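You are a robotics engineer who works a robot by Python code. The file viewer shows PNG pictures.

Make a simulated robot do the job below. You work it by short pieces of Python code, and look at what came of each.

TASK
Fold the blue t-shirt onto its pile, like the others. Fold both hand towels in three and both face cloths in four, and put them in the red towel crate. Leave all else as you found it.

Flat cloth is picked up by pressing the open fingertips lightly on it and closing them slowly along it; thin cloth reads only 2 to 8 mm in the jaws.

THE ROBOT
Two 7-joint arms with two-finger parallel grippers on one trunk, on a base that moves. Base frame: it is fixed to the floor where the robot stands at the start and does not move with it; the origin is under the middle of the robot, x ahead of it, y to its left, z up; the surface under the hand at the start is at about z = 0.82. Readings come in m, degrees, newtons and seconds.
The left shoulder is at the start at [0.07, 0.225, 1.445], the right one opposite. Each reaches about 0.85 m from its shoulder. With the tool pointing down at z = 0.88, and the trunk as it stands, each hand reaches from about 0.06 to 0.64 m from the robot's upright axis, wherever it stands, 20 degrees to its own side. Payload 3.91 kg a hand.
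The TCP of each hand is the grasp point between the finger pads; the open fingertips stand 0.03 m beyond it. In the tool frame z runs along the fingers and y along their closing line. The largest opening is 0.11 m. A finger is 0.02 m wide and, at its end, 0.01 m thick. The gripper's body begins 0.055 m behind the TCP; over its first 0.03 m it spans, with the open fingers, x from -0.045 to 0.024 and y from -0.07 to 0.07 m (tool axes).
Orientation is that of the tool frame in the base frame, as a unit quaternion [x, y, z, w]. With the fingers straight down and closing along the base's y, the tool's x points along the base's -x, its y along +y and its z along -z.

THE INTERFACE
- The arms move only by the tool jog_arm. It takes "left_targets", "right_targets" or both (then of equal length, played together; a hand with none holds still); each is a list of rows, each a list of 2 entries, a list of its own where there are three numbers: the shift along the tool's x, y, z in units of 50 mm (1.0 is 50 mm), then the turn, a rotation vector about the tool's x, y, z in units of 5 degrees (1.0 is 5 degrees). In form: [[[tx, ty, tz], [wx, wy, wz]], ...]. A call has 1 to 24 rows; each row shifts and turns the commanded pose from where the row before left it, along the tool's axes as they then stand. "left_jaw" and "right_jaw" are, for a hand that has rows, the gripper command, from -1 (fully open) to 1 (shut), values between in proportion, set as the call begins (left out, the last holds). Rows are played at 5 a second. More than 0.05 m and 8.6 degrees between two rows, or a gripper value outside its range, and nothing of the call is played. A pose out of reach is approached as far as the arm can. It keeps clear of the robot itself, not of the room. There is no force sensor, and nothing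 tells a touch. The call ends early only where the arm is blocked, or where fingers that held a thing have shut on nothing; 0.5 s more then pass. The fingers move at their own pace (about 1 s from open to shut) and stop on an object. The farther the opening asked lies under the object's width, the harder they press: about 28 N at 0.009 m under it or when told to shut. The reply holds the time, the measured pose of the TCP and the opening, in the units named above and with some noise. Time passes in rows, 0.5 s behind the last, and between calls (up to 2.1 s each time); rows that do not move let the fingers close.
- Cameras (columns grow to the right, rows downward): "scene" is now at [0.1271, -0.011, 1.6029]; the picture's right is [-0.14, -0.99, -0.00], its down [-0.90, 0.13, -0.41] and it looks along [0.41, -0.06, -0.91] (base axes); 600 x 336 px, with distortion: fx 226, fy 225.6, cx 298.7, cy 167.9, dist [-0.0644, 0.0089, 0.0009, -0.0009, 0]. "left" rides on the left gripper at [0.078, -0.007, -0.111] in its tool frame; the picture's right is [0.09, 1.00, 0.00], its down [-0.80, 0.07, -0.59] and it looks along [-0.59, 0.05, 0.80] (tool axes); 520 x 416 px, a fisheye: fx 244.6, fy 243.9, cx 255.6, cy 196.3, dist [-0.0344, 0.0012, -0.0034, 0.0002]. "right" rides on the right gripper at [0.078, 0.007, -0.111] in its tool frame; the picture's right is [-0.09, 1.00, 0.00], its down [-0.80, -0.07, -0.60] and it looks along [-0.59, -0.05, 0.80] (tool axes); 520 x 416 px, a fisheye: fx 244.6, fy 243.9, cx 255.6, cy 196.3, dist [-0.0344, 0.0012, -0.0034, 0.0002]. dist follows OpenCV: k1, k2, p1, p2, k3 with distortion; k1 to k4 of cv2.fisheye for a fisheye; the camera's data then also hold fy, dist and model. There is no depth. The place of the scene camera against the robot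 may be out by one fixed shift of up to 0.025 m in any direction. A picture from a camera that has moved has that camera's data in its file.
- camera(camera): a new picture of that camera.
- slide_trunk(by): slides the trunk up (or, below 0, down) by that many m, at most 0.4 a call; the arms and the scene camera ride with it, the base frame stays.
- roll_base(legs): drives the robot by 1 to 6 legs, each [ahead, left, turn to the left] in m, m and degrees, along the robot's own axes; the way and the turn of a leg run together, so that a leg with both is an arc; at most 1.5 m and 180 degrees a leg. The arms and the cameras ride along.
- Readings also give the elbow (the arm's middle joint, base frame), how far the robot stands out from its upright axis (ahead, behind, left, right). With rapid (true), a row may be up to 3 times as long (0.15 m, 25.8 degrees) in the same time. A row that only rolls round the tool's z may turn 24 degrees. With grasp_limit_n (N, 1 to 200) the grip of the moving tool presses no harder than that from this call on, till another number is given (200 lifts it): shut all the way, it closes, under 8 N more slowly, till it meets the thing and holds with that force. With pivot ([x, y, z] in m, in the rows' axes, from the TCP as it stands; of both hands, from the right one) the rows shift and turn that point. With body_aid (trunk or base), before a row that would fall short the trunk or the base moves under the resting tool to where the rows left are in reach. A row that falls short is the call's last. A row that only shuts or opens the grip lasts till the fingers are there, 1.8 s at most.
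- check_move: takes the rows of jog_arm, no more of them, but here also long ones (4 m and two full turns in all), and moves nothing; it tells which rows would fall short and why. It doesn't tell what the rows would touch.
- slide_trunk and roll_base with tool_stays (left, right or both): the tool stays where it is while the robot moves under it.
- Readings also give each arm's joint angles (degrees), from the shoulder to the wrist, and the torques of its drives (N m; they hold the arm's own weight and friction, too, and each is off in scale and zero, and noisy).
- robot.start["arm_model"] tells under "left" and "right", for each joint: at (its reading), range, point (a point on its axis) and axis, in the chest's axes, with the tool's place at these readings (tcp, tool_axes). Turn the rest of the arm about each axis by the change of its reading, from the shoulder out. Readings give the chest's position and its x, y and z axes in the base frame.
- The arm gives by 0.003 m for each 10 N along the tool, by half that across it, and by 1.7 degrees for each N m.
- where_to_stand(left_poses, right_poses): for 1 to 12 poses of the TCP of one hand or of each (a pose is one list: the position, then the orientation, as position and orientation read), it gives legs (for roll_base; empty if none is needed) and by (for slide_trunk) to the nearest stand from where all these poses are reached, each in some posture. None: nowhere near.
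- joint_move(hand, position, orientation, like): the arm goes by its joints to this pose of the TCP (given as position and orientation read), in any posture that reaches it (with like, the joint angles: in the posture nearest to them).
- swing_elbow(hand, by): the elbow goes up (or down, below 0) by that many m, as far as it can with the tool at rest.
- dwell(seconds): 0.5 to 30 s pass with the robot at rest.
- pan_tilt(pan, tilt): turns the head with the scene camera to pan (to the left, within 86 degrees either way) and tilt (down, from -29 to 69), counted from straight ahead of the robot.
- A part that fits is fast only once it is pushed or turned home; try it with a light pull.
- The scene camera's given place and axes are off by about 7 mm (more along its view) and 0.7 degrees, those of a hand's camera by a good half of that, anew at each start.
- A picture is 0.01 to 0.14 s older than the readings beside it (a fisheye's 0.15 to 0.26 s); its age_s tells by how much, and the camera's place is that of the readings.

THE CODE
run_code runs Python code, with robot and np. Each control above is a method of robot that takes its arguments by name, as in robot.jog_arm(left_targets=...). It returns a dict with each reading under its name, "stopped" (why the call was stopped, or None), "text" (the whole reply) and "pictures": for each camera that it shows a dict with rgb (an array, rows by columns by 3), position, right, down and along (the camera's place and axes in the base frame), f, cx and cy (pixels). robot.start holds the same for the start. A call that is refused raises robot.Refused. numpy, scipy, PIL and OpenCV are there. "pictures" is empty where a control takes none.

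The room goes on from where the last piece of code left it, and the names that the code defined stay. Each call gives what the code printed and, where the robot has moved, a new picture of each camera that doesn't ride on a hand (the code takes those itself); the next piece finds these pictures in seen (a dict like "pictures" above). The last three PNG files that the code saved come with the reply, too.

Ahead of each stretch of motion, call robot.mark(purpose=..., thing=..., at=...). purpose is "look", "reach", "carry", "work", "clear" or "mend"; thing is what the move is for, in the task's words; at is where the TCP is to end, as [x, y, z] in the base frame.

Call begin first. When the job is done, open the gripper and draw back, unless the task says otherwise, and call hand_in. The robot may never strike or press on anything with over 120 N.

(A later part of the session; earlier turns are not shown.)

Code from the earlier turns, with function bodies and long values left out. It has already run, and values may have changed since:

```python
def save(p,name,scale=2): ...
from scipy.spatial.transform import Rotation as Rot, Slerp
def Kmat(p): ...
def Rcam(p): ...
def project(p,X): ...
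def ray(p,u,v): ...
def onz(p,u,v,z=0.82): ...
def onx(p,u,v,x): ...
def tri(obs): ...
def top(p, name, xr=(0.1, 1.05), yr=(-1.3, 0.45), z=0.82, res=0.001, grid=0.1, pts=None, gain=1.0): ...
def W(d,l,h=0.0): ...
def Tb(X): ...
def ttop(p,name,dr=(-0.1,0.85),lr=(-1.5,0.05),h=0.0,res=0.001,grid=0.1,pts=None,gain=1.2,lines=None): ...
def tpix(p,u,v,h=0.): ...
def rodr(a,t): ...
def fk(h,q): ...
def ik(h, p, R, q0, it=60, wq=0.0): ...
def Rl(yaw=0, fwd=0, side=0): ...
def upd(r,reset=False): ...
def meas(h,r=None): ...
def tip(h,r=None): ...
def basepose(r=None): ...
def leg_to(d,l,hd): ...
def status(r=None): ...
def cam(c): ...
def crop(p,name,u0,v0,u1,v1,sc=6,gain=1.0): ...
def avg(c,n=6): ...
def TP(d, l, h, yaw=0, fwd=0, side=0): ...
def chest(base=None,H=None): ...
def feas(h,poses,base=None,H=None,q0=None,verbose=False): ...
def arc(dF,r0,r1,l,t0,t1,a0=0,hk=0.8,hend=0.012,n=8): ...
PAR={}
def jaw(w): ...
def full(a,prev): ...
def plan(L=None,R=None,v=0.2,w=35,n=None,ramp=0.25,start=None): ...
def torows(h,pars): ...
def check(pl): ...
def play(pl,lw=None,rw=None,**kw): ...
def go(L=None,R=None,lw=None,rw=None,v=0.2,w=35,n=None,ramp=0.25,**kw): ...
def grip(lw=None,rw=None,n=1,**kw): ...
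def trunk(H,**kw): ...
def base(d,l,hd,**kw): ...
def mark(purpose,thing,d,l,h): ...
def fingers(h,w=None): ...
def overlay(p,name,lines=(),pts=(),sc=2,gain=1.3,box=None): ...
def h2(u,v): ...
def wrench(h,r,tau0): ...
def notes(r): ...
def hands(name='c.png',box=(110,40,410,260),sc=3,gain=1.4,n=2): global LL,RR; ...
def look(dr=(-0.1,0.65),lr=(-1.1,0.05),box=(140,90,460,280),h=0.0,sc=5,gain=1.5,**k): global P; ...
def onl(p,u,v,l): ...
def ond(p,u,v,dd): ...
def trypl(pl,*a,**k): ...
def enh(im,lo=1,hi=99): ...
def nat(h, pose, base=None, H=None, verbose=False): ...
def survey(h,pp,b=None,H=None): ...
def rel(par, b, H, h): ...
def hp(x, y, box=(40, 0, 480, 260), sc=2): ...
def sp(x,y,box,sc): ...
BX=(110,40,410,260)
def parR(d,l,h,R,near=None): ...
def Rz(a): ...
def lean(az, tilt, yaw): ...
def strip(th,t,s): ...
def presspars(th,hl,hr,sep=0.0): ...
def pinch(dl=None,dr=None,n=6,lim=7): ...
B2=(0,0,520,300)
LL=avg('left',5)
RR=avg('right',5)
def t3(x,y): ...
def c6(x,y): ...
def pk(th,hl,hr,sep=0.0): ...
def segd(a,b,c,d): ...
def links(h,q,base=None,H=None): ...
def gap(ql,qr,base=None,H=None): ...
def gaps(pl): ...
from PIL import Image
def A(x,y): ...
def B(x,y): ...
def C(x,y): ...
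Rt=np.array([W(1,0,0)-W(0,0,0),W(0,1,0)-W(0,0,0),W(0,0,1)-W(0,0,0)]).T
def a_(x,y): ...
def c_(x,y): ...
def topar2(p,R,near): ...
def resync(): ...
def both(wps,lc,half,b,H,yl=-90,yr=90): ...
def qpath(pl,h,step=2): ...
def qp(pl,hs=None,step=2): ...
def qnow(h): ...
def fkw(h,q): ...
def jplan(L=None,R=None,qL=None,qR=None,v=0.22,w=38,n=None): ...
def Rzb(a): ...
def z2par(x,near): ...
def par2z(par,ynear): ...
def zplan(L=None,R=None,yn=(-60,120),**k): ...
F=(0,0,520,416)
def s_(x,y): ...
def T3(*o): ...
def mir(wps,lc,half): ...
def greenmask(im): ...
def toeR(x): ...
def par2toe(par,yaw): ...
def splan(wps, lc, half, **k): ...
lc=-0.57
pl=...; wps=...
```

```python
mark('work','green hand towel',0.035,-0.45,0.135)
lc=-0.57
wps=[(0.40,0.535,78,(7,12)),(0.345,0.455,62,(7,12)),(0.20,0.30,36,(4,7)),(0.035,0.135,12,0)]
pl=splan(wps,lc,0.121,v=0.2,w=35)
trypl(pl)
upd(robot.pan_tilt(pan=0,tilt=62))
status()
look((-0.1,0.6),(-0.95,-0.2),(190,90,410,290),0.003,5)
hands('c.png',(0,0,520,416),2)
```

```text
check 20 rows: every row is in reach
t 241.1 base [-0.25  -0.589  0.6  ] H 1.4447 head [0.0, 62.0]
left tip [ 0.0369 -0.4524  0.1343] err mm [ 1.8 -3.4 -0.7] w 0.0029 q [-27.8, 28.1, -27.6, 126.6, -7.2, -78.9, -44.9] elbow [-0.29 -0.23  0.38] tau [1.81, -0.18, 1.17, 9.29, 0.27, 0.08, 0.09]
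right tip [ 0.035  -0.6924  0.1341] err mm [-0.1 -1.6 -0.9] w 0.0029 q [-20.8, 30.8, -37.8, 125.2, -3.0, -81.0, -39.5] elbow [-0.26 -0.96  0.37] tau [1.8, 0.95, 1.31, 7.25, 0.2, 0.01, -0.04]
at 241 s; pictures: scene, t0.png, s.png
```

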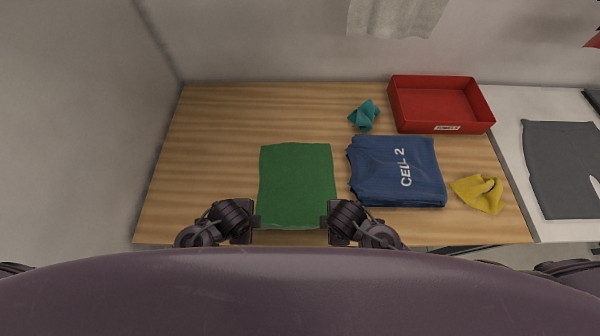

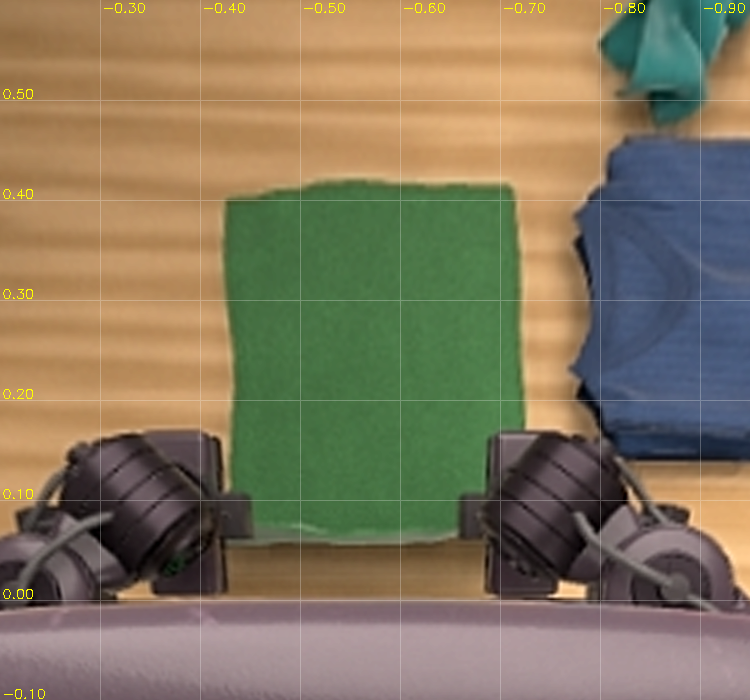

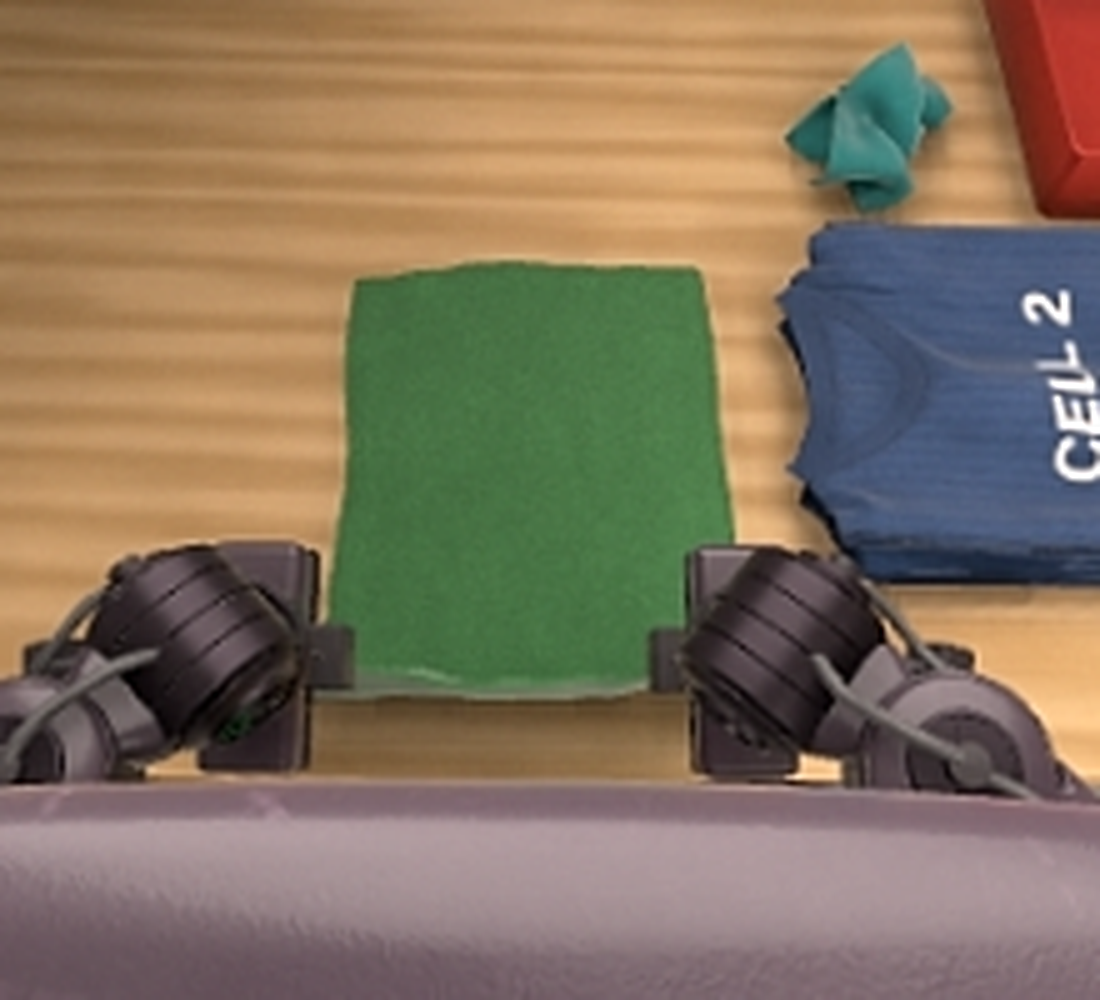

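View /workdir/runs/start0/c.png

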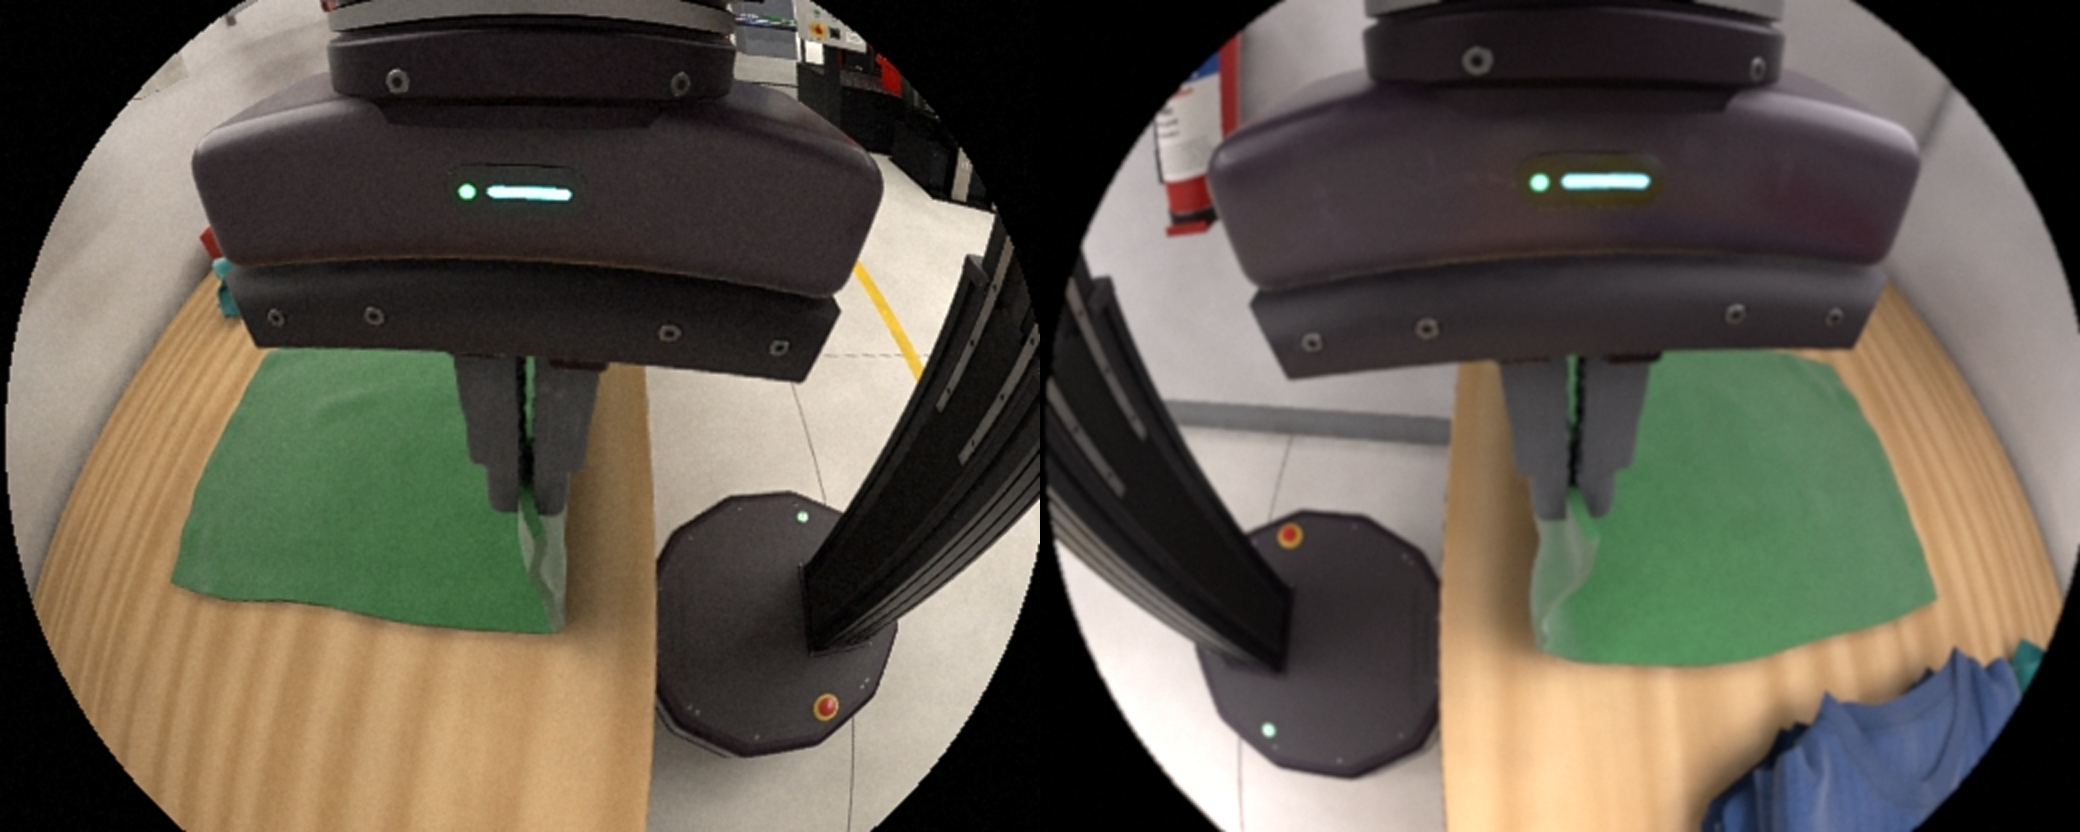

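```python
resync()
for n,xy in {'Lcorner':(172,581),'L1':(260,601),'L2':(400,618),'L3':(500,631),'Lfoot':(555,632),'Rcorner':(1937,598),'R1':(1830,637),'R2':(1700,665),'R3':(1600,663),'Rfoot':(1550,655)}.items():
    print(n,np.round(tpix(*hp(*xy,F,2),0.003),4))
ttop(LL,'t1.png',(-0.05,0.5),(-0.8,-0.35),0.003,0.0008,0.05)
ttop(RR,'t2.png',(-0.05,0.5),(-0.8,-0.35),0.003,0.0008,0.05)
a=Image.open('t1.png'); b=Image.open('t2.png'); c=Image.new('RGB',(a.width*2,a.height)); c.paste(a,(0,0)); c.paste(b,(a.width,0)); c.save('t1.png')
def htop(dr,lr,h=0.003,res=0.0008,grid=0.05,name='t1.png',new=True,gain=1.3):
    global LL,RR
    if new: LL=avg('left',2); RR=avg('right',2)
    ttop(LL,'/tmp/a.png',dr,lr,h,res,grid,gain=gain); ttop(RR,'/tmp/b.png',dr,lr,h,res,grid,gain=gain)
    a=Image.open('/tmp/a.png'); b=Image.open('/tmp/b.png'); c=Image.new('RGB',(a.width*2,a.height)); c.paste(a,(0,0)); c.paste(b,(a.width,0)); c.save(name)
```

```text
Lcorner [ 0.3911 -0.442   0.003 ]
L1 [ 0.2679 -0.442   0.003 ]
L2 [ 0.146  -0.4444  0.003 ]
L3 [ 0.0808 -0.4408  0.003 ]
Lfoot [ 0.0489 -0.4412  0.003 ]
Rcorner [ 0.4056 -0.7234  0.003 ]
R1 [ 0.2523 -0.7301  0.003 ]
R2 [ 0.142  -0.7318  0.003 ]
R3 [ 0.0796 -0.7239  0.003 ]
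Rfoot [ 0.0514 -0.7177  0.003 ]
at 241 s; pictures: t2.png, t1.png
```

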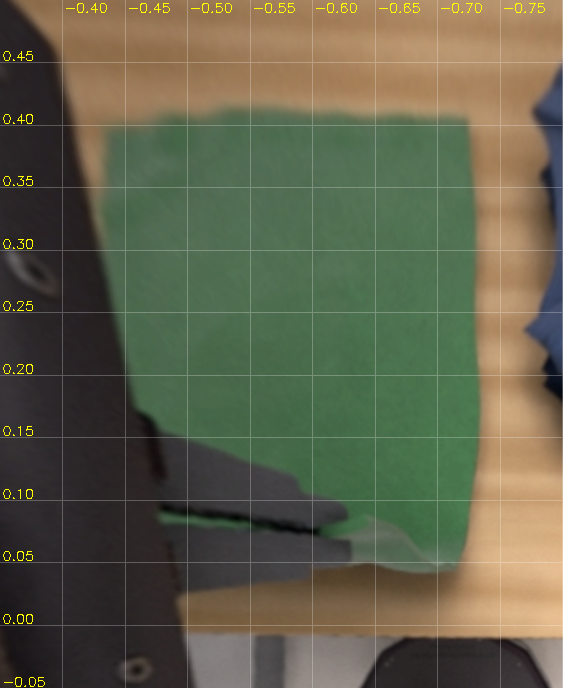

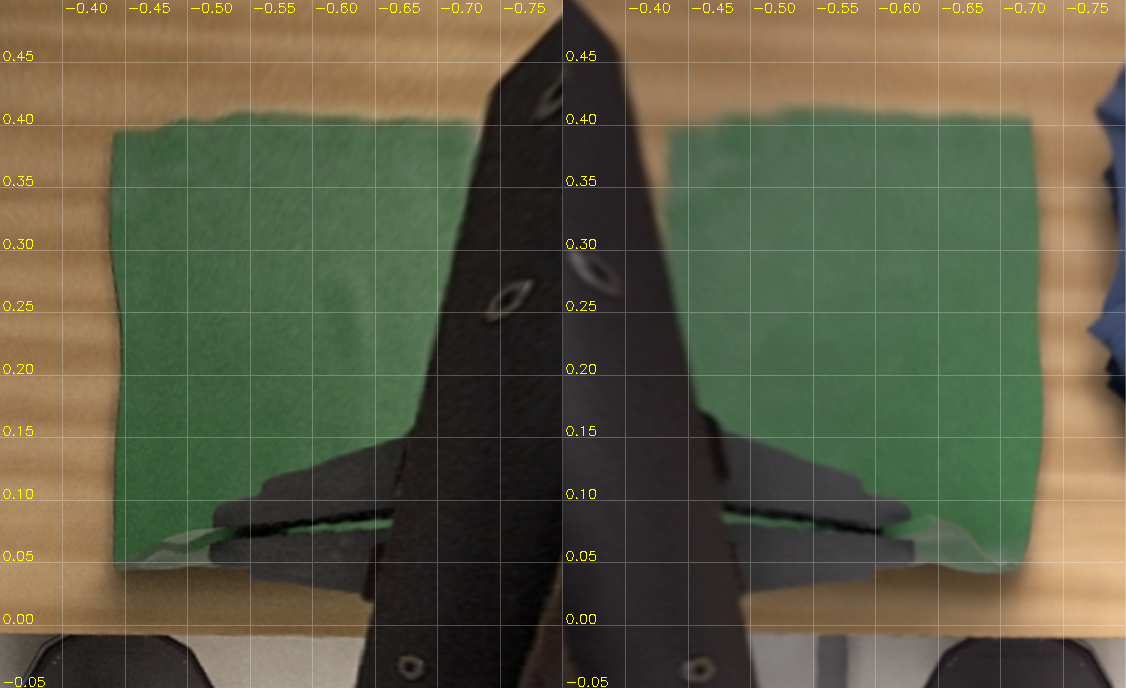

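```python
mark('work','green hand towel',0.215,-0.464,0.013)
lc=-0.587
wps=[(0.088,0.128,2,0,0.122,-0.58),(0.155,0.068,-14,0),((0.212,0.217),0.013,-25,0)]
pl=splan(wps,lc,0.123,v=0.14,w=30)
qp(pl); trypl(pl); status()
look((-0.05,0.5),(-0.85,-0.3),(210,110,400,270),0.005,6)
hands('c.png',B2,2)
```

```text
left maxerr 0.0019
  q3 [-25 -17 -12  -8  -6  -5] -4
  q4 [125 116  99  77  49  29] 29
  q5 [ -9 -13 -13 -12 -10  -8] -8
  q6 [-81 -92 -99 -99 -95 -88] -88
  q7 [-48 -60 -66 -69 -71 -73] -73
right maxerr 0.002
  q3 [-33 -20 -13  -8  -5  -4] -4
  q4 [124 115  99  77  49  28] 27
  q5 [ -5  -9 -10 -10  -9  -7] -6
  q6 [-82 -92 -99 -99 -95 -88] -87
  q7 [-43 -59 -67 -70 -73 -75] -74
check 11 rows: every row is in reach
t 243.7 base [-0.25  -0.589  0.6  ] H 1.4455 head [0.0, 62.0]
left tip [ 0.2124 -0.4638  0.0131] err mm [0.3 0.3 0.1] w 0.0029 q [31.1, -7.1, -4.8, 33.8, -8.3, -89.8, -73.1] elbow [-0.01 -0.4   0.38] tau [16.76, -1.5, -0.06, 6.95, 0.21, -0.34, 0.12]
right tip [ 0.2176 -0.7101  0.0131] err mm [ 0.6 -0.   0.1] w 0.0029 q [32.8, -6.9, -4.6, 31.2, -8.7, -89.1, -72.4] elbow [-0.   -0.77  0.39] tau [15.18, -0.66, -0.09, 5.51, 0.16, -0.5, 0.03]
at 244 s; pictures: scene, t0.png, s.png
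```

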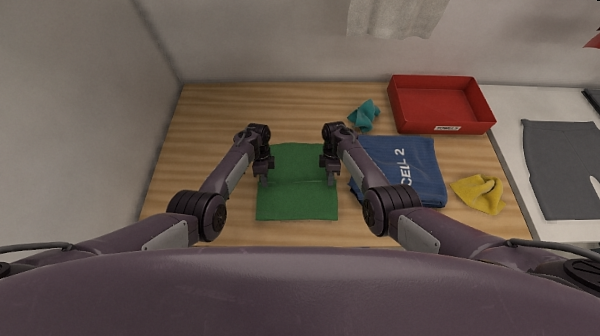

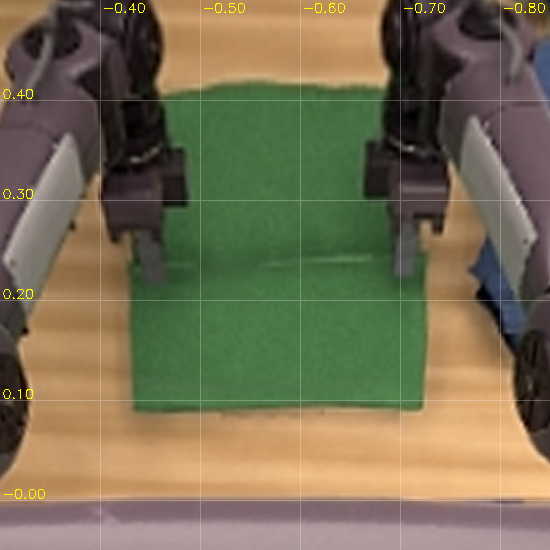

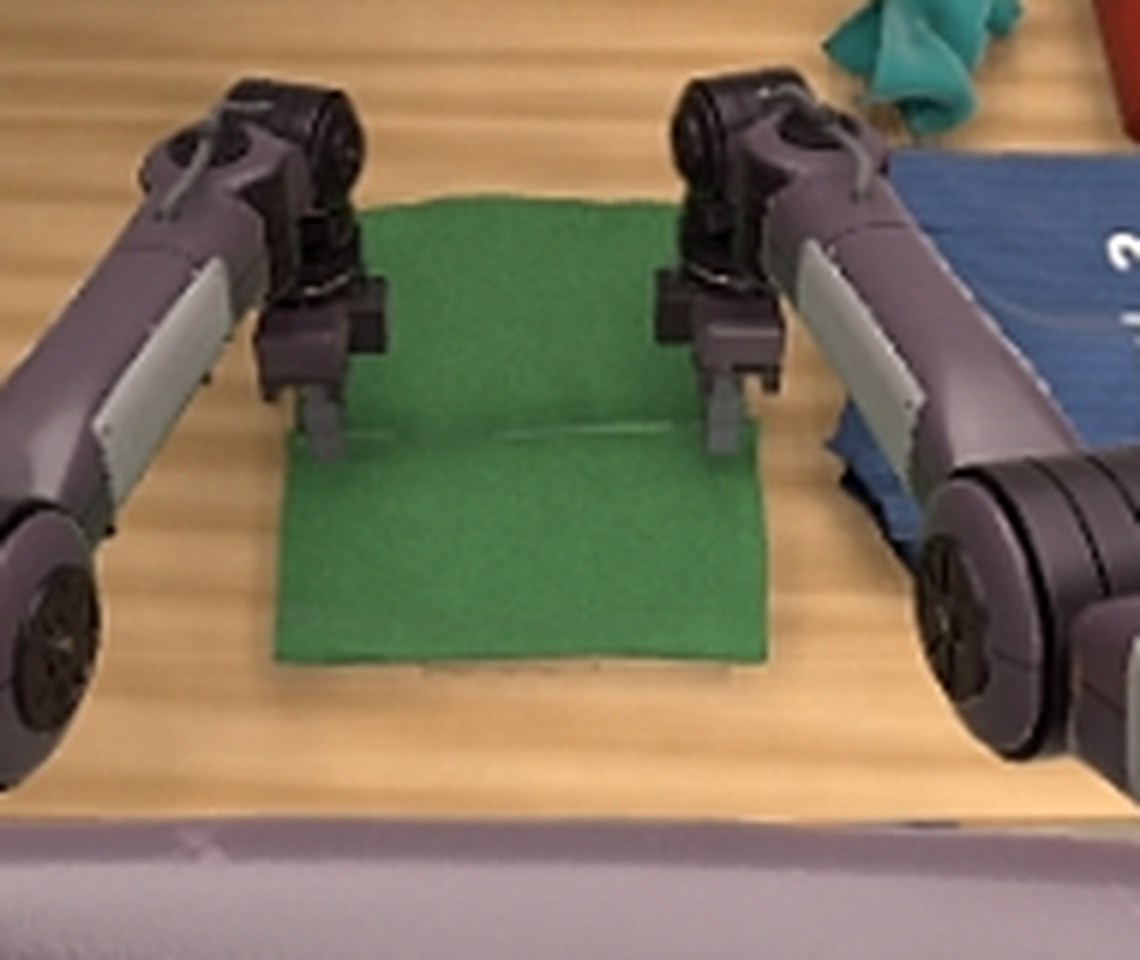

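View /workdir/runs/start0/c.png

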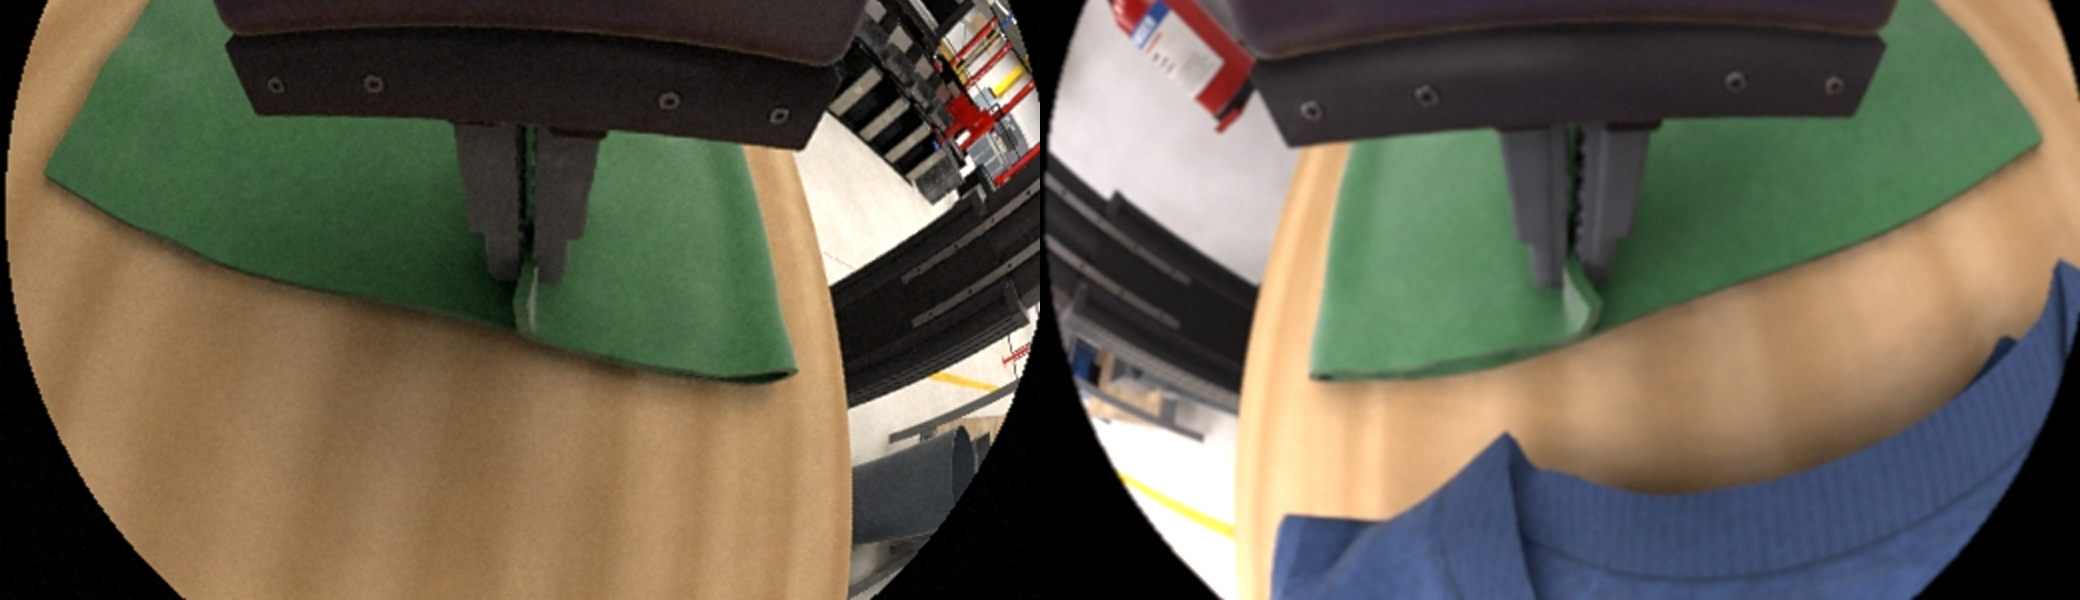

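```python
for n,xy,hh in (('Lfold',(796,371),0.006),('Rfold',(1311,376),0.006),('Lfar',(46,172),0.003),('Rfar',(2040,142),0.003),('Lbend',(522,335),0.007),('Rbend',(1590,332),0.007)):
    print(n,np.round(tpix(*hp(*xy,B2,2),hh),4))
b=basepose()
for H in (1.38,1.35,1.32):
    both([(0.39,0.002,0),(0.39,0.002,8),(0.26,0.13,15),(0.10,0.014,35),(0.09,0.003,0)],-0.587,0.12,b,H)
```

```text
Lfold [ 0.0642 -0.4528  0.006 ]
Rfold [ 0.0773 -0.7258  0.006 ]
Lfar [ 0.3916 -0.4398  0.003 ]
Rfar [ 0.4018 -0.7224  0.003 ]
Lbend [ 0.2105 -0.443   0.007 ]
Rbend [ 0.2205 -0.7321  0.007 ]
(np.float64(-0.24979528217579414), np.float64(-0.5889079783826293), np.float64(0.5999999999999996)) 1.38 left err [11.  0.  0.  0.  0.] q1 [ 55.  45.   9. -18. -12.] q3 [ -6. -17. -10. -49. -14.] q4 [  7.  25.  98. 109. 100.] q5 [  0. -14. -38.  37. -41.] q6 [-61. -61. -92. -47. -86.] q7 [-80. -62. -43. -68. -35.] elb [[0.07, -0.41, 0.41], [0.04, -0.39, 0.36], [-0.12, -0.37, 0.27], [-0.26, -0.23, 0.3], [-0.23, -0.34, 0.26]]
(np.float64(-0.24979528217579414), np.float64(-0.5889079783826293), np.float64(0.5999999999999996)) 1.38 right err [8. 0. 0. 0. 0.] q1 [ 55.  43.   8. -18. -13.] q3 [ -6. -17.  -9. -50. -13.] q4 [  7.  28.  99. 109. 100.] q5 [  0. -16. -38.  39. -41.] q6 [-61. -62. -92. -47. -86.] q7 [-80. -60. -43. -68. -34.] elb [[0.07, -0.77, 0.41], [0.04, -0.79, 0.36], [-0.12, -0.81, 0.27], [-0.25, -0.95, 0.3], [-0.23, -0.84, 0.26]]
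(np.float64(-0.24979528217579414), np.float64(-0.5889079783826293), np.float64(0.5999999999999996)) 1.35 left err [0. 0. 0. 0. 0.] q1 [ 57.  42.   9. -37. -14.] q3 [ -7. -17.  -8. -25. -11.] q4 [  8.  36. 101. 115. 105.] q5 [ -2. -20. -35.  31. -38.] q6 [-66. -68. -97. -40. -92.] q7 [ -78.  -57.  -48. -102.  -41.] elb [[0.08, -0.41, 0.39], [0.03, -0.38, 0.32], [-0.12, -0.38, 0.24], [-0.35, -0.36, 0.28], [-0.24, -0.36, 0.23]]
(np.float64(-0.24979528217579414), np.float64(-0.5889079783826293), np.float64(0.5999999999999996)) 1.35 right err [0. 0. 0. 0. 0.] q1 [ 54.  40.   8. -37. -15.] q3 [-11. -16.  -7. -25. -11.] q4 [ 15.  39. 102. 115. 106.] q5 [-14. -21. -34.  32. -38.] q6 [-68. -69. -97. -40. -91.] q7 [ -65.  -55.  -48. -100.  -41.] elb [[0.07, -0.78, 0.37], [0.03, -0.8, 0.31], [-0.12, -0.79, 0.24], [-0.35, -0.82, 0.28], [-0.24, -0.82, 0.24]]
(np.float64(-0.24979528217579414), np.float64(-0.5889079783826293), np.float64(0.5999999999999996)) 1.32 left err [0. 0. 0. 0. 0.] q1 [ 51.  40.  10. -37. -16.] q3 [-12. -15.  -7. -28. -10.] q4 [ 24.  44. 105. 120. 111.] q5 [-24. -24. -31.  37. -33.] q6 [ -75.  -74. -102.  -44.  -97.] q7 [ -57.  -54.  -53. -105.  -48.] elb [[0.06, -0.39, 0.33], [0.02, -0.37, 0.28], [-0.11, -0.39, 0.21], [-0.35, -0.35, 0.25], [-0.25, -0.37, 0.21]]
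(np.float64(-0.24979528217579414), np.float64(-0.5889079783826293), np.float64(0.5999999999999996)) 1.32 right err [0. 0. 0. 0. 0.] q1 [ 50.  39.   9. -38. -16.] q3 [-11. -14.  -7. -27. -10.] q4 [ 28.  46. 105. 121. 111.] q5 [-26. -25. -31.  36. -33.] q6 [ -76.  -75. -102.  -43.  -97.] q7 [ -54.  -53.  -53. -106.  -47.] elb [[0.06, -0.79, 0.32], [0.02, -0.8, 0.28], [-0.11, -0.78, 0.21], [-0.35, -0.82, 0.25], [-0.25, -0.81, 0.21]]
at 244 s; pictures: none, as the robot has not moved
```

```python
mark('clear','green hand towel',0.30,-0.464,0.06)
grip(0.02,0.02)
pl=splan([((0.232,0.238),0.0135,-20,0),(0.262,0.03,-12,0),(0.30,0.075,-4,0)],lc,0.123,v=0.1,w=30)
qp(pl); trypl(pl); status()
look((-0.05,0.5),(-0.85,-0.3),(210,110,400,270),0.005,6)
hands('c.png',B2,2)
```

```text
left maxerr 0.0005
  q3 [-5 -7 -9 -9] -9
  q4 [32 39 47 54] 54
  q5 [-8 -8 -8 -8] -8
  q6 [-88 -85 -84 -85] -85
  q7 [-73 -73 -72 -71] -71
right maxerr 0.0007
  q3 [-5 -7 -8 -9] -8
  q4 [30 39 49 55] 55
  q5 [-9 -9 -9 -9] -9
  q6 [-87 -85 -84 -85] -85
  q7 [-73 -72 -71 -71] -70
check 8 rows: every row is in reach
t 247.0 base [-0.25  -0.589  0.6  ] H 1.4454 head [0.0, 62.0]
left tip [ 0.2997 -0.4625  0.0741] err mm [-0.1  1.4 -0.9] w 0.0198 q [26.1, -4.6, -9.4, 55.5, -9.6, -86.0, -70.3] elbow [-0.03 -0.39  0.37] tau [16.93, -3.0, 0.11, 9.33, -0.01, -0.07, 0.0]
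right tip [ 0.3001 -0.7107  0.0741] err mm [ 0.3 -0.6 -0.9] w 0.0198 q [25.7, -4.3, -9.0, 56.2, -10.2, -86.1, -69.2] elbow [-0.03 -0.79  0.37] tau [15.84, -2.52, -0.03, 6.94, 0.01, -0.09, -0.03]
at 247 s; pictures: scene, t0.png, s.png
```

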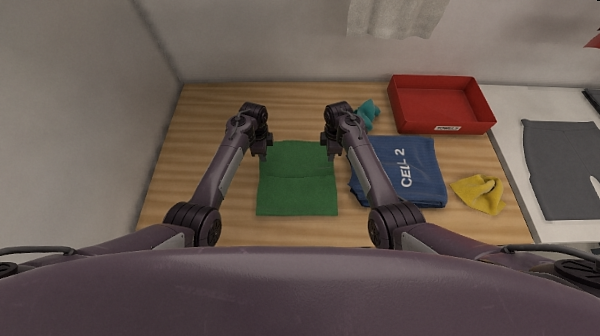

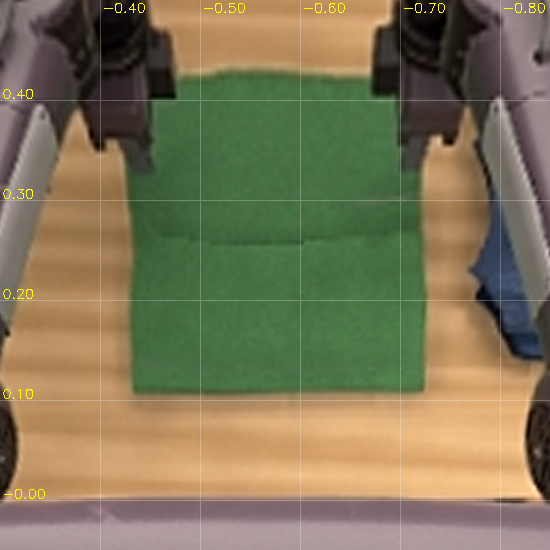

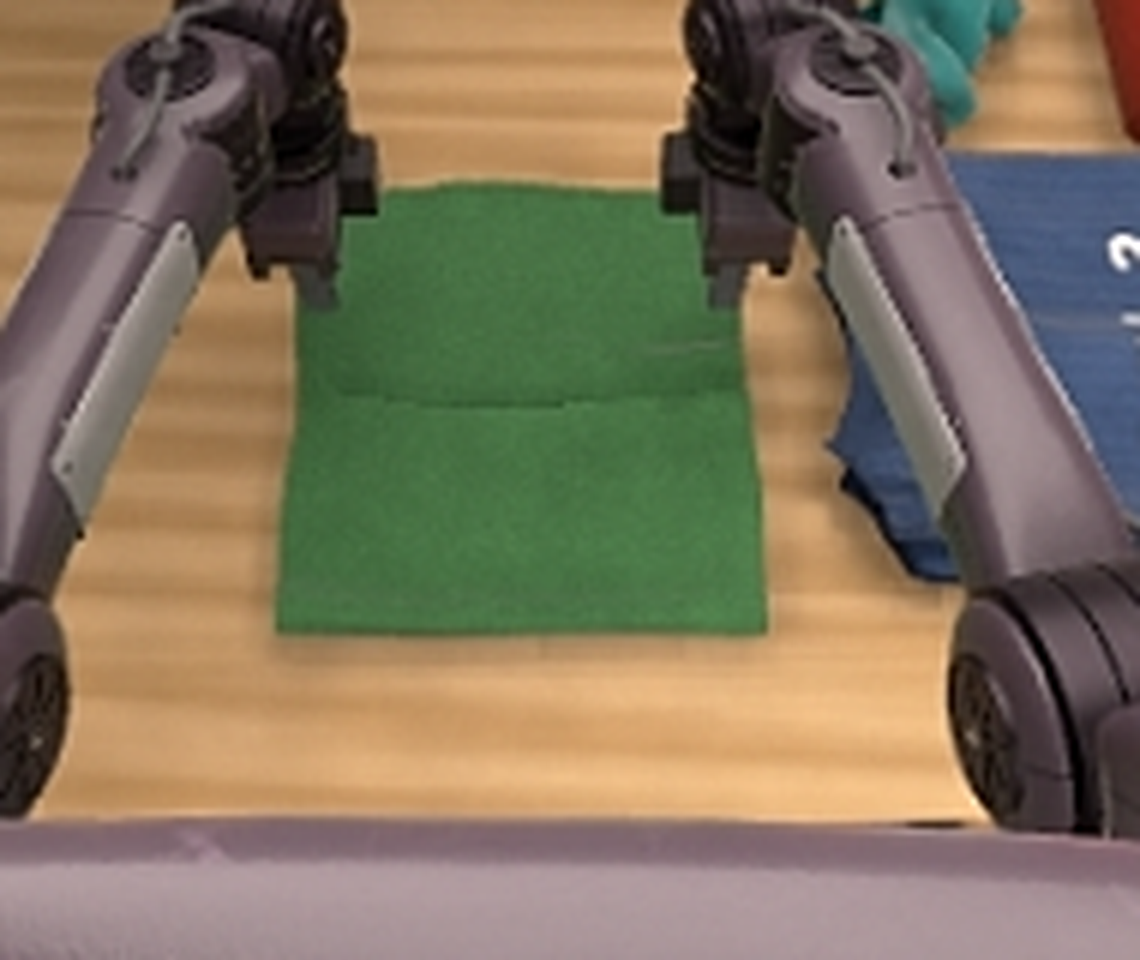

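View /workdir/runs/start0/c.png

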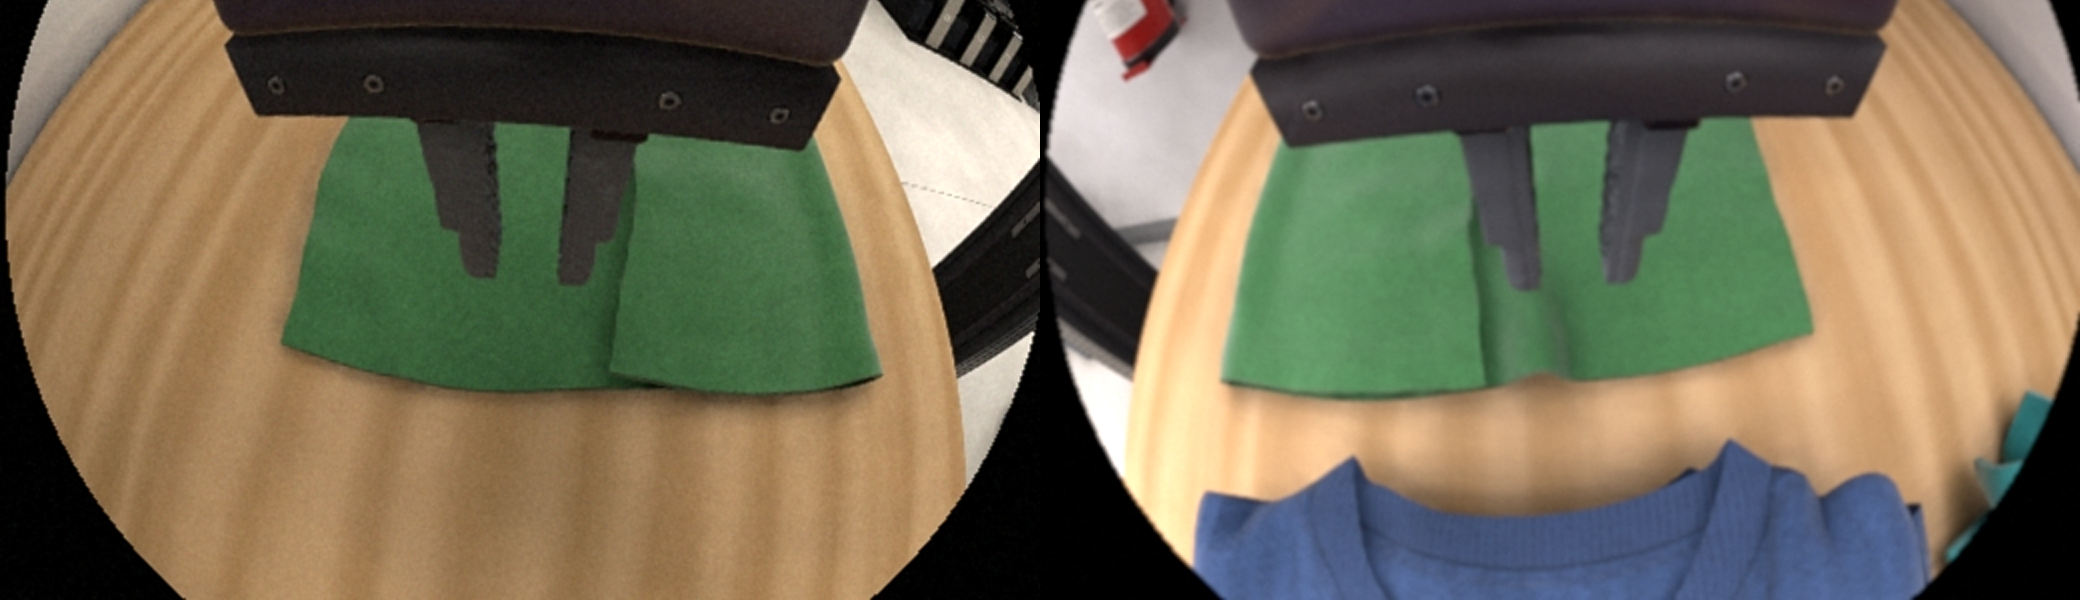

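```python
for n,xy,hh in (('Lfold',(882,375),0.008),('Rfold',(1222,381),0.008),('Lfar',(282,342),0.003),('Rfar',(1812,332),0.003),('Lflap',(611,371),0.008),('Rflap',(1485,387),0.007)):
    print(n,np.round(tpix(*hp(*xy,B2,2),hh),4))
htop((0.0,0.5),(-0.8,-0.35),0.004,new=False)
b=(-0.205,-0.589,0.6)
for H in (1.38,1.35):
    both([(0.395,0.001,-3),(0.27,0.13,12),(0.115,0.016,32),(0.11,0.003,4)],-0.587,0.12,b,H)
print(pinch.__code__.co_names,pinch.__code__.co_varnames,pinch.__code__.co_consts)
```

```text
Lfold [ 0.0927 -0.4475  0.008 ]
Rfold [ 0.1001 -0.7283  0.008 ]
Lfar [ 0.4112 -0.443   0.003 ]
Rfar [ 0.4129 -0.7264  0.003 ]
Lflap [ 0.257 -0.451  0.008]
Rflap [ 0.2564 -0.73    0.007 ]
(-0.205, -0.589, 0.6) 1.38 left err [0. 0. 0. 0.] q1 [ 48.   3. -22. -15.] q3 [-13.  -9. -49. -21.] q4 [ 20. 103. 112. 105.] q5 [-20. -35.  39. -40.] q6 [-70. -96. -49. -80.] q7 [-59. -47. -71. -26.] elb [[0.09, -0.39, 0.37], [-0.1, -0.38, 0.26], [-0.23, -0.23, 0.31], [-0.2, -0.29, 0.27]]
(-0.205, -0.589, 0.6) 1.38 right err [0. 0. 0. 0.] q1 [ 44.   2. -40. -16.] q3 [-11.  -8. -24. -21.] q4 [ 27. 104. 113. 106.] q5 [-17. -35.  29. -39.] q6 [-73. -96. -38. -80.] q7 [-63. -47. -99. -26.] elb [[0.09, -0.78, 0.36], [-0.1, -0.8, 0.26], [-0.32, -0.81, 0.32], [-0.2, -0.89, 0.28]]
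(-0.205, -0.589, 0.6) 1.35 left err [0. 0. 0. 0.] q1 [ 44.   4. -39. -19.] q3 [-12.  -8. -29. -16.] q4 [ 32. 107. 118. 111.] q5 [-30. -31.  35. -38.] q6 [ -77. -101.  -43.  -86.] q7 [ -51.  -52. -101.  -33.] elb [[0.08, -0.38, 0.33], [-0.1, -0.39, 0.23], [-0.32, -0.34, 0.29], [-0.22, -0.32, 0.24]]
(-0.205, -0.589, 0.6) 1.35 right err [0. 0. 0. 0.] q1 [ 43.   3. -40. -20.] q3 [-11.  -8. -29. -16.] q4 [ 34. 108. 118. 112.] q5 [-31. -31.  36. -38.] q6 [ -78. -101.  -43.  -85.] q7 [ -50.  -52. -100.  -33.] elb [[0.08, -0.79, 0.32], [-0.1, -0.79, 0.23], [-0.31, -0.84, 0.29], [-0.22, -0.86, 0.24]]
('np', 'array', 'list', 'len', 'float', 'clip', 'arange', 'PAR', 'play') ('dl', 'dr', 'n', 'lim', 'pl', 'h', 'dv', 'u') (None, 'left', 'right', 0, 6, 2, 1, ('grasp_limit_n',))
at 247 s; pictures: a.png, b.png, t1.png
```

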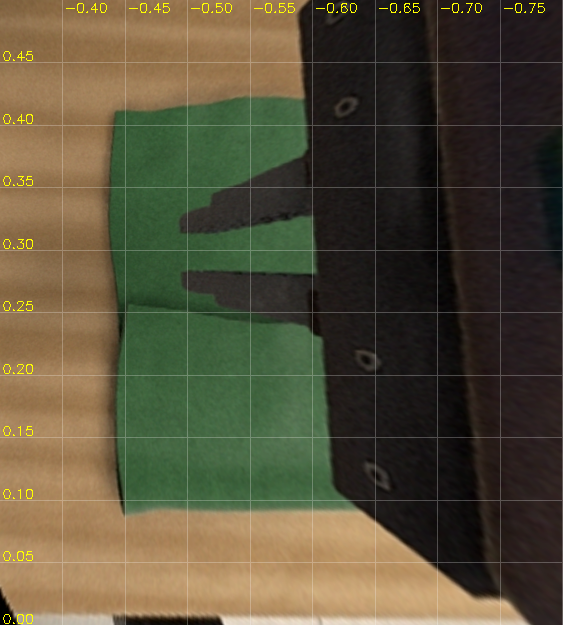

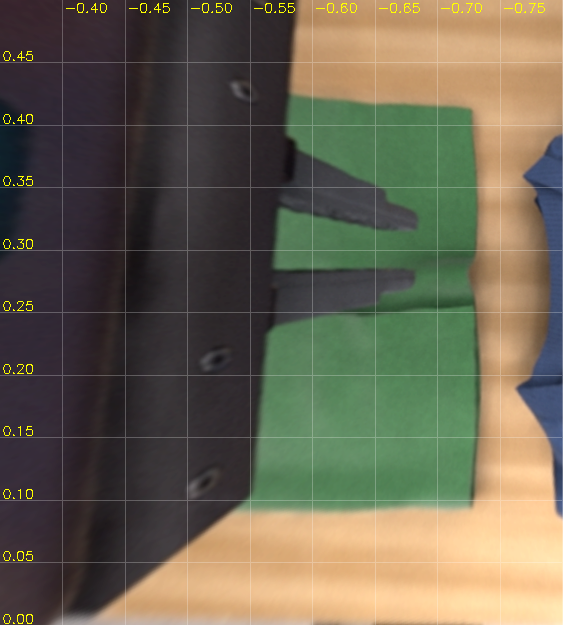

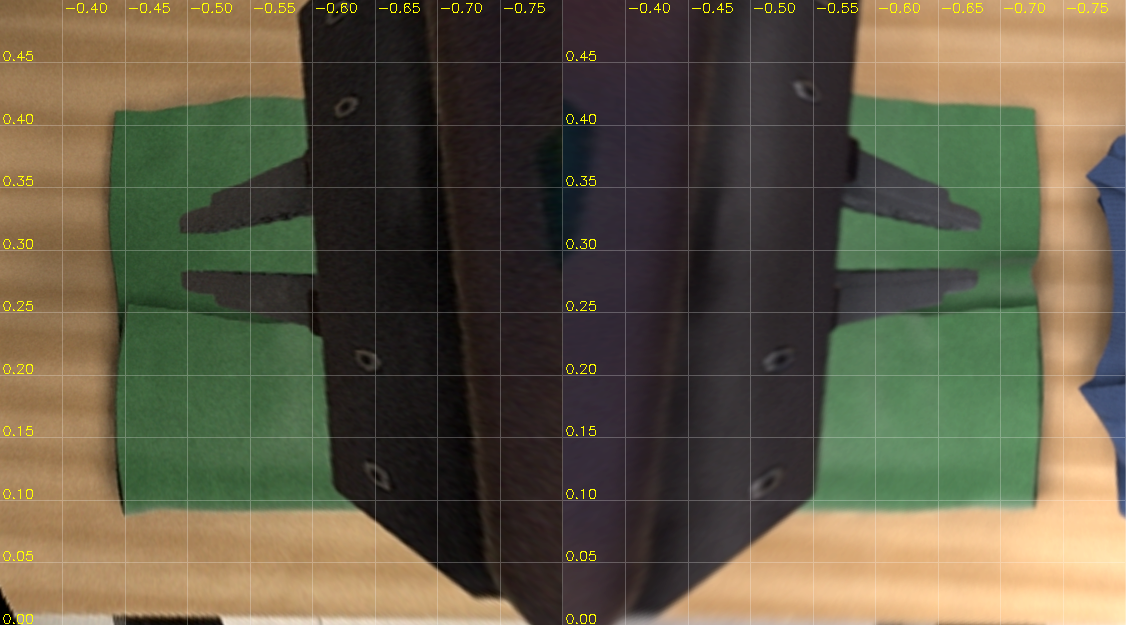

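```python
mark('reach','green hand towel',0.394,-0.468,0.0)
base(-0.19,-0.589,0)
trunk(1.395)
resync()
lc=-0.585
pl=splan([(0.392,0.018,-3,0),((0.3945,0.396),-0.0005,-3,0)],lc,0.117,v=0.07,w=30)
qp(pl); trypl(pl,0.045,0.045); status()
hands('c.png',BX,3)
```

```text
left maxerr 0.0007
  q3 [-10  -9  -9] -9
  q4 [52 43 35] 32
  q5 [-9 -8 -8] -7
  q6 [-85 -80 -76] -73
  q7 [-70 -71 -72] -71
right maxerr 0.0009
  q3 [ -9 -10 -10] -10
  q4 [52 42 33] 29
  q5 [-10  -8  -7] -7
  q6 [-85 -80 -75] -72
  q7 [-70 -71 -71] -71
check 6 rows: every row is in reach
t 251.7 base [-0.196 -0.588 -0.1  ] H 1.3956 head [0.0, 62.0]
left tip [ 0.3961 -0.4678  0.0019] err mm [1.7 0.  2.4] w 0.0449 q [38.5, -5.7, -9.7, 33.0, -7.9, -74.8, -71.3] elbow [ 0.08 -0.4   0.36] tau [16.92, -4.27, -0.15, 6.74, 0.12, 0.18, 0.02]
right tip [ 0.3968 -0.7023  0.0018] err mm [ 1.  -0.1  2.3] w 0.0449 q [40.0, -6.5, -10.5, 30.5, -7.7, -73.8, -70.8] elbow [ 0.08 -0.78  0.36] tau [15.92, -2.89, 0.4, 5.14, 0.03, 0.51, -0.05]
at 252 s; pictures: scene, c.png
```

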